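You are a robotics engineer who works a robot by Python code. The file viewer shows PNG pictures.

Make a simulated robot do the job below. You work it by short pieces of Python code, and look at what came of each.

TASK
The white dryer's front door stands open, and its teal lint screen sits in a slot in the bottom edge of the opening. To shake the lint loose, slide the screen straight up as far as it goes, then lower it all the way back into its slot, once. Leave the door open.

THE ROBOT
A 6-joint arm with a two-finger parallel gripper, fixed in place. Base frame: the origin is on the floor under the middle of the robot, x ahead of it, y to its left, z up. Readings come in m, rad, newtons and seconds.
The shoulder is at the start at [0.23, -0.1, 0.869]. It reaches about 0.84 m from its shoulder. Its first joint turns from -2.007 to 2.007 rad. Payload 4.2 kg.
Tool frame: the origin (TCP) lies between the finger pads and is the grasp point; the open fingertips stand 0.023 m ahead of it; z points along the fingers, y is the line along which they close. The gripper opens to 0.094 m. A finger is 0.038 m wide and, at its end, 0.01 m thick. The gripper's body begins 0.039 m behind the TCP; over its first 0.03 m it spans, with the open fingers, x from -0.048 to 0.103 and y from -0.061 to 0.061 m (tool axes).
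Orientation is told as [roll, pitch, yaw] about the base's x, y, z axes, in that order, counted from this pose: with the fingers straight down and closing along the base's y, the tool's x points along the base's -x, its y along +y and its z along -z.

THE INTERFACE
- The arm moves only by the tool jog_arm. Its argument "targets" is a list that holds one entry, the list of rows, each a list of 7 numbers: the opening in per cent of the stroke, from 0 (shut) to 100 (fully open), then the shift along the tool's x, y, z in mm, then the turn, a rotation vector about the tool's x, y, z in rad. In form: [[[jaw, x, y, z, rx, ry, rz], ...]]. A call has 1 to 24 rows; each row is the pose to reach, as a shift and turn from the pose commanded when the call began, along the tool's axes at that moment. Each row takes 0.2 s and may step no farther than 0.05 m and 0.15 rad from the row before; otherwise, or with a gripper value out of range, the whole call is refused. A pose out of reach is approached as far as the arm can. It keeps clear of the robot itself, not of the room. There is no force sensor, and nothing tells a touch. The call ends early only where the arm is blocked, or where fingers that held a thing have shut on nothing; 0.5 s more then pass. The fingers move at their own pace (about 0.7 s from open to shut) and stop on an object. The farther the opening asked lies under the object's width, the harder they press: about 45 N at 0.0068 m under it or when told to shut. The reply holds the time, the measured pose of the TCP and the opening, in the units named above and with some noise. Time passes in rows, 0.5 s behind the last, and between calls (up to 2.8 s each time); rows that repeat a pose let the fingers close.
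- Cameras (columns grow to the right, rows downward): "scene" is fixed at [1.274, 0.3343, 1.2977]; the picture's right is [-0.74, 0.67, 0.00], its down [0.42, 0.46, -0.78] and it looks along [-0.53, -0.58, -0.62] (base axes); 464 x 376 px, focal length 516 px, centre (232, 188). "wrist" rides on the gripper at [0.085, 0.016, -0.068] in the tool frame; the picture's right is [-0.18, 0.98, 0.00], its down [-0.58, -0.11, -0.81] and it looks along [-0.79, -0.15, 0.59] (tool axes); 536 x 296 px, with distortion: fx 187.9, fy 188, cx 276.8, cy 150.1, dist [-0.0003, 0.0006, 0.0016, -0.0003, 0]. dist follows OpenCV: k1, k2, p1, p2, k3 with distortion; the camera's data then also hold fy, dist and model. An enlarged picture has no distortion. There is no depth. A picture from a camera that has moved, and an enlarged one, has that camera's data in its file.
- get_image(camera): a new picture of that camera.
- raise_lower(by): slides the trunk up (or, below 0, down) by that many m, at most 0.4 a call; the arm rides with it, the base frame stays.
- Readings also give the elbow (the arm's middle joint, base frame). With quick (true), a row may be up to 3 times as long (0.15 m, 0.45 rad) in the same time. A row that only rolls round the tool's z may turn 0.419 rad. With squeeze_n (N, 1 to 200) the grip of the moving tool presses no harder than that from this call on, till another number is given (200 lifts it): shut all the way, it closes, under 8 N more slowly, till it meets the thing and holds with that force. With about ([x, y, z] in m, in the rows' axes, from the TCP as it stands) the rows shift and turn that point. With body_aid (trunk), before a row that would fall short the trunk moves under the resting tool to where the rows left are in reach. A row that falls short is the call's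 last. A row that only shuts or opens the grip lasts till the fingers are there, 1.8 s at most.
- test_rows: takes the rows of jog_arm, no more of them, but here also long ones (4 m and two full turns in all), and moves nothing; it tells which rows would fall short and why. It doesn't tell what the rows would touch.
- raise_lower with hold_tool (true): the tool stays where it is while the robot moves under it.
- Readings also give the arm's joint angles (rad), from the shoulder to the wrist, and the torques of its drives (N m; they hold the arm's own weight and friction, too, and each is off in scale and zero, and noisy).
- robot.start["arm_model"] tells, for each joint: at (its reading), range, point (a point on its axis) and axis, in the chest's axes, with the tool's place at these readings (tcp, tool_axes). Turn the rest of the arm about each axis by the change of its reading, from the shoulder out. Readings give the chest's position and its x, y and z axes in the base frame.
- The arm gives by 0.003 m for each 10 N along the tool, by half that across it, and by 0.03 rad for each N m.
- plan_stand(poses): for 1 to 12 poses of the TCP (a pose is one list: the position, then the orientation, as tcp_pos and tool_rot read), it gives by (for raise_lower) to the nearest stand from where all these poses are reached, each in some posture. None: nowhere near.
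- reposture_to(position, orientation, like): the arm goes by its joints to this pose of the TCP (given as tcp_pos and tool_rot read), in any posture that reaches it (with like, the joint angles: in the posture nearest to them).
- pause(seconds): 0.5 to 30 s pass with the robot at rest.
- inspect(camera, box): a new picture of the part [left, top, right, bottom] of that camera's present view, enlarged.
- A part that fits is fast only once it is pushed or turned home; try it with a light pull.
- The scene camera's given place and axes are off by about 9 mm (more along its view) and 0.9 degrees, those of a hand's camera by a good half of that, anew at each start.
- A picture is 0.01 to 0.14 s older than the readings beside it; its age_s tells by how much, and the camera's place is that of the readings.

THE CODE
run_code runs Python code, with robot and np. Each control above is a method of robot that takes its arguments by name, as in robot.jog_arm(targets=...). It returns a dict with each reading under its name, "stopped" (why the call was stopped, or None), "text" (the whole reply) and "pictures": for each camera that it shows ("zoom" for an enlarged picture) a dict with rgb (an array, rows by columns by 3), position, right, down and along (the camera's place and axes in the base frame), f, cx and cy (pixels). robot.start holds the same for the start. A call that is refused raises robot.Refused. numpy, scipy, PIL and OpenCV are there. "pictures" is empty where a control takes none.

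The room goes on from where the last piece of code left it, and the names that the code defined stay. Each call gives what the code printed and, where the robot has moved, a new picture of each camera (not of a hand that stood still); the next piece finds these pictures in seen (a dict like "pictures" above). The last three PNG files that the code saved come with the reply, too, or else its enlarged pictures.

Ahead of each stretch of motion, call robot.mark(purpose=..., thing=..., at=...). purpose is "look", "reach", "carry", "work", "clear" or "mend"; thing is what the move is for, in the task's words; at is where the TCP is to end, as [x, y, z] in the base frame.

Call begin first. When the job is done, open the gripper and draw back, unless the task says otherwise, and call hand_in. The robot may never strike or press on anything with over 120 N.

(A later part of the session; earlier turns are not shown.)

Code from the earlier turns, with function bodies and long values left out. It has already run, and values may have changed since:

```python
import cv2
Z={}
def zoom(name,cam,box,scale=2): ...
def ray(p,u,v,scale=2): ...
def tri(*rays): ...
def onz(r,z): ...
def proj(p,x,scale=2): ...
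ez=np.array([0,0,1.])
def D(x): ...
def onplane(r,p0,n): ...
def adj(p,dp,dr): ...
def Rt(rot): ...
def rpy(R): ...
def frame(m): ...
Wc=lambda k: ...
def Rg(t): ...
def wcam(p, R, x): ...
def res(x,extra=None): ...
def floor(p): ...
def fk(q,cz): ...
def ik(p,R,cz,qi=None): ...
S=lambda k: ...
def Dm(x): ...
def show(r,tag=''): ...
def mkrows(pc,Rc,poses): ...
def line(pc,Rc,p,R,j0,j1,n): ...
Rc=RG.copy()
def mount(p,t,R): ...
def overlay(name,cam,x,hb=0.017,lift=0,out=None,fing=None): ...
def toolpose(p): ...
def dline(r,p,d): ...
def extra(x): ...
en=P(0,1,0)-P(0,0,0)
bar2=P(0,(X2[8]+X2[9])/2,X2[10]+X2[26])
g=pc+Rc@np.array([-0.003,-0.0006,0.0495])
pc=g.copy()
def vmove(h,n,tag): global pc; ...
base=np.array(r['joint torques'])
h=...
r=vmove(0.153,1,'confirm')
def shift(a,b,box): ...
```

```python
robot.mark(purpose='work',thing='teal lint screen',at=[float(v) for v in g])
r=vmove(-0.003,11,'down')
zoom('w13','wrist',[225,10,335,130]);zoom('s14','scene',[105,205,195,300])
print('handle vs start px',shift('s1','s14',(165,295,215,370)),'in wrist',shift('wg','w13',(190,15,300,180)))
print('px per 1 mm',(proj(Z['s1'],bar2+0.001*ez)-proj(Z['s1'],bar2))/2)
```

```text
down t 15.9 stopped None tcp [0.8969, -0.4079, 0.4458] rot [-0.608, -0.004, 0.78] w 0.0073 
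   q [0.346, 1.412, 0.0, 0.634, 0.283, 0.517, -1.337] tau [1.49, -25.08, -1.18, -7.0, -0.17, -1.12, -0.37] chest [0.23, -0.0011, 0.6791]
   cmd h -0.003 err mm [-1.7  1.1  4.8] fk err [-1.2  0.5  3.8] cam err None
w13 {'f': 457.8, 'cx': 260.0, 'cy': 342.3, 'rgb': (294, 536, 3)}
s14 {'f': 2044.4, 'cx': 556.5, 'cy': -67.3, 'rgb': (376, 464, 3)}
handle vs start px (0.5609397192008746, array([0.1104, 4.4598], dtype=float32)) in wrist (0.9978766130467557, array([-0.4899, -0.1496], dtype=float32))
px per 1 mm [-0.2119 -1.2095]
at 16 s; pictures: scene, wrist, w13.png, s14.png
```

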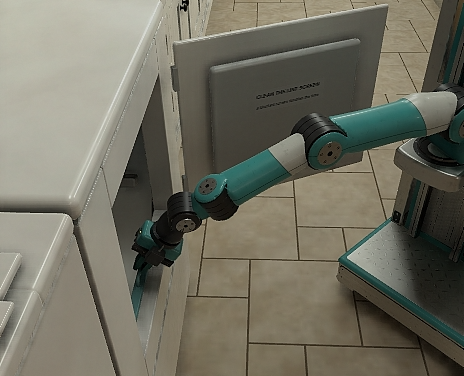

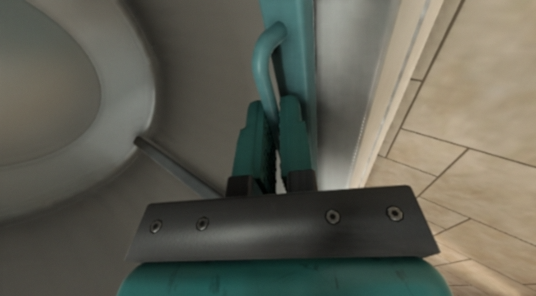

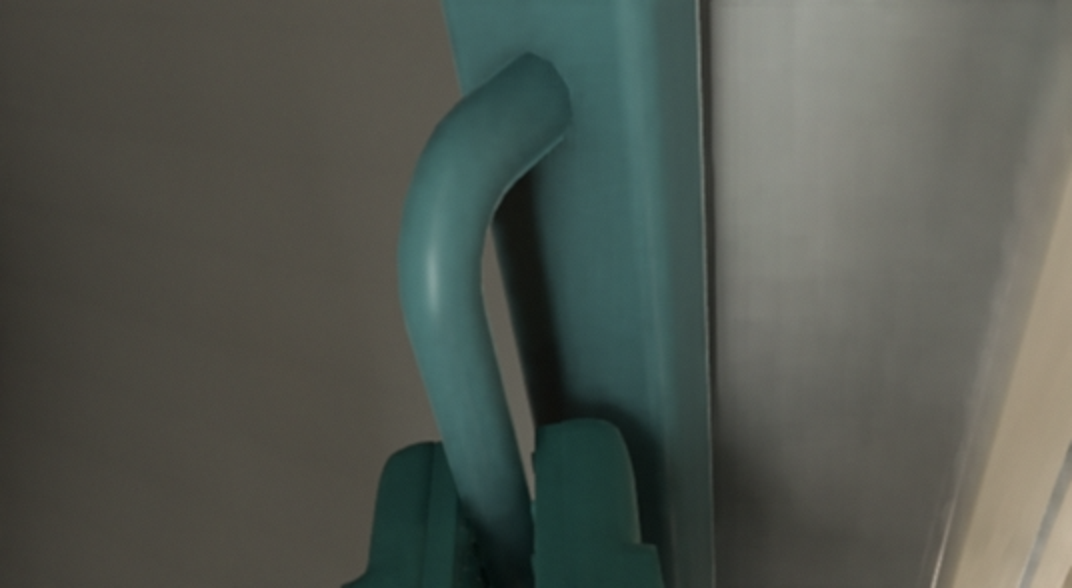

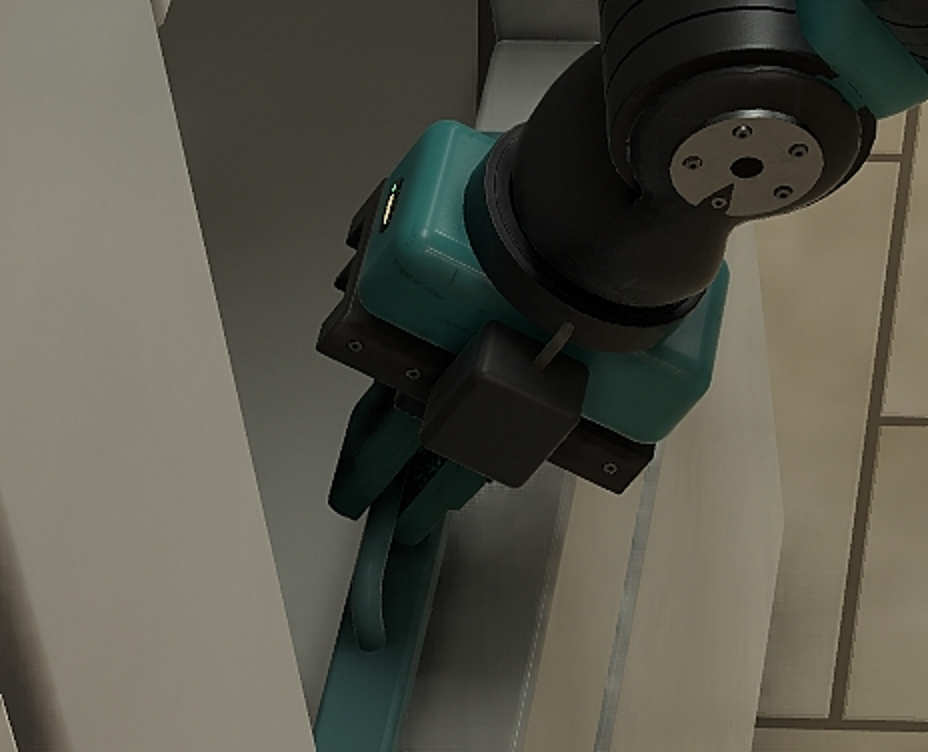

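```python
cc,d=shift('s10','s14',(165,285,215,370));print(cc,d)
if cc>0.97 and abs(d[1])<0.6:
    robot.mark(purpose='clear',thing='teal lint screen',at=[float(v) for v in g-0.12*Rc[:,2]-0.12*en])
    p0=g.copy();p1=g-0.11*Rc[:,2];p2=g-0.12*Rc[:,2]-0.12*en
    ps=[(19,pc,Rc)]
    n=9
    for k in range(1,n+1):
        a=k/n;a=a*a*(3-2*a)
        p=(1-a)**2*p0+2*a*(1-a)*p1+a*a*p2
        ps.append((19 if k<3 else min(100,19+(k-2)*17),p,Rc))
    r=robot.jog_arm(targets=[mkrows(pc,Rc,ps)]);show(r,'clear');pc=p2
    zoom('s15','scene',[105,205,195,300]);zoom('s16','scene',[70,30,230,230])
    print('handle vs start',shift('s1','s15',(165,285,215,370)),'far end',shift('s1','s15',(220,55,280,110)),'door',shift('s3','s16',(290,10,460,330)))
```

```text
0.9997143365856596 [0.002  0.0211]
clear t 18.5 stopped None tcp [0.7642, -0.2755, 0.5434] rot [-0.614, -0.004, 0.788] w 0.0937 
   q [0.169, 0.735, 0.0, 1.775, 0.339, 0.103, -1.082] tau [1.38, -20.31, -1.17, -6.21, 0.59, -0.71, -0.24] chest [0.2301, -0.0012, 0.6789]
s15 {'f': 2044.4, 'cx': 556.5, 'cy': -67.3, 'rgb': (376, 464, 3)}
s16 {'f': 971.1, 'cx': 386.2, 'cy': 297.0, 'rgb': (376, 464, 3)}
handle vs start (0.9993954187187607, array([ 0.0062, -0.0081], dtype=float32)) far end (0.999563282202879, array([-0.0072,  0.0358], dtype=float32)) door (0.44042107619820237, array([-0.7382, -0.1134], dtype=float32))
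at 19 s; pictures: scene, wrist, s15.png, s16.png
```

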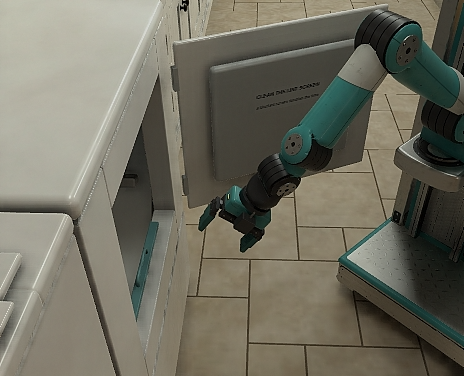

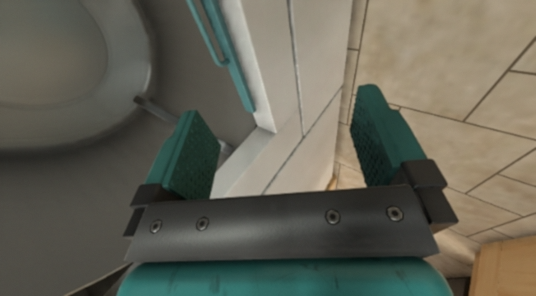

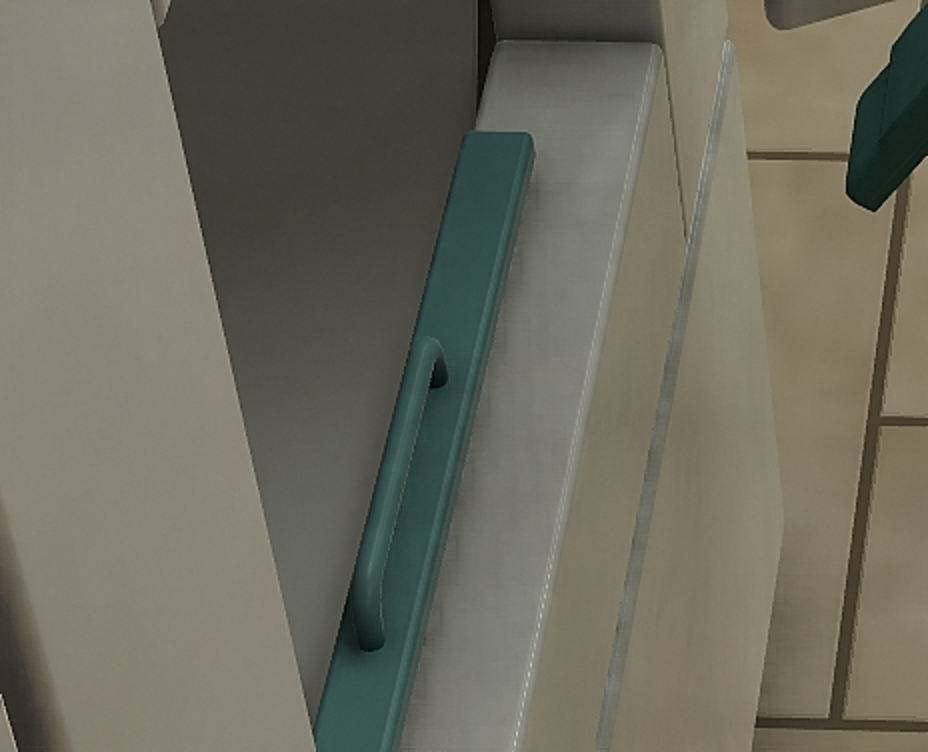

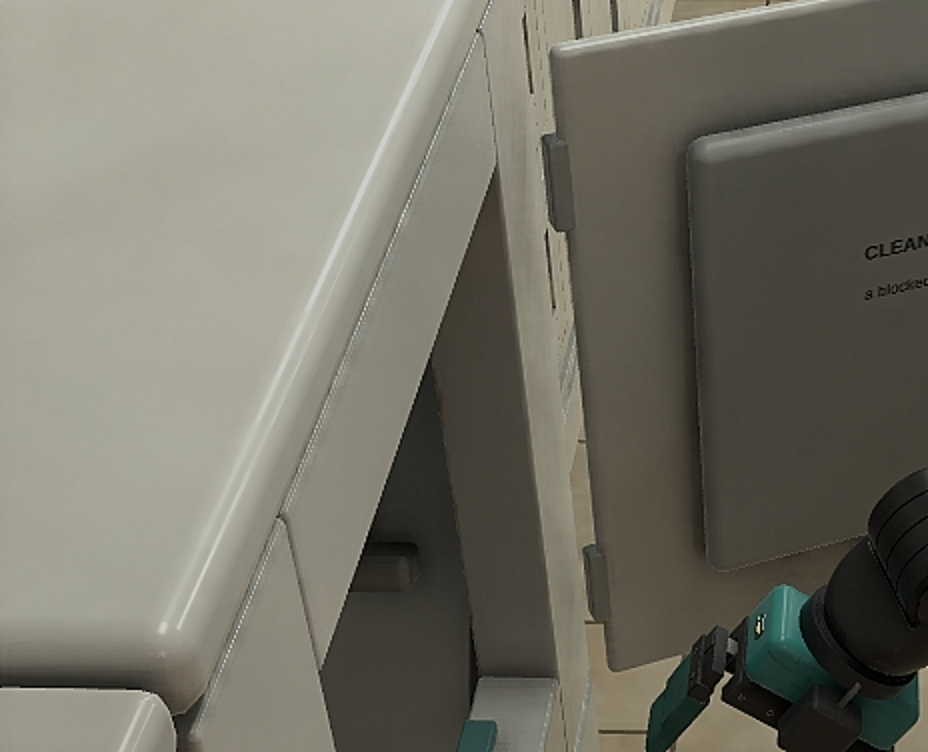

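Request:
hand_in()

```text
Handed in.
```

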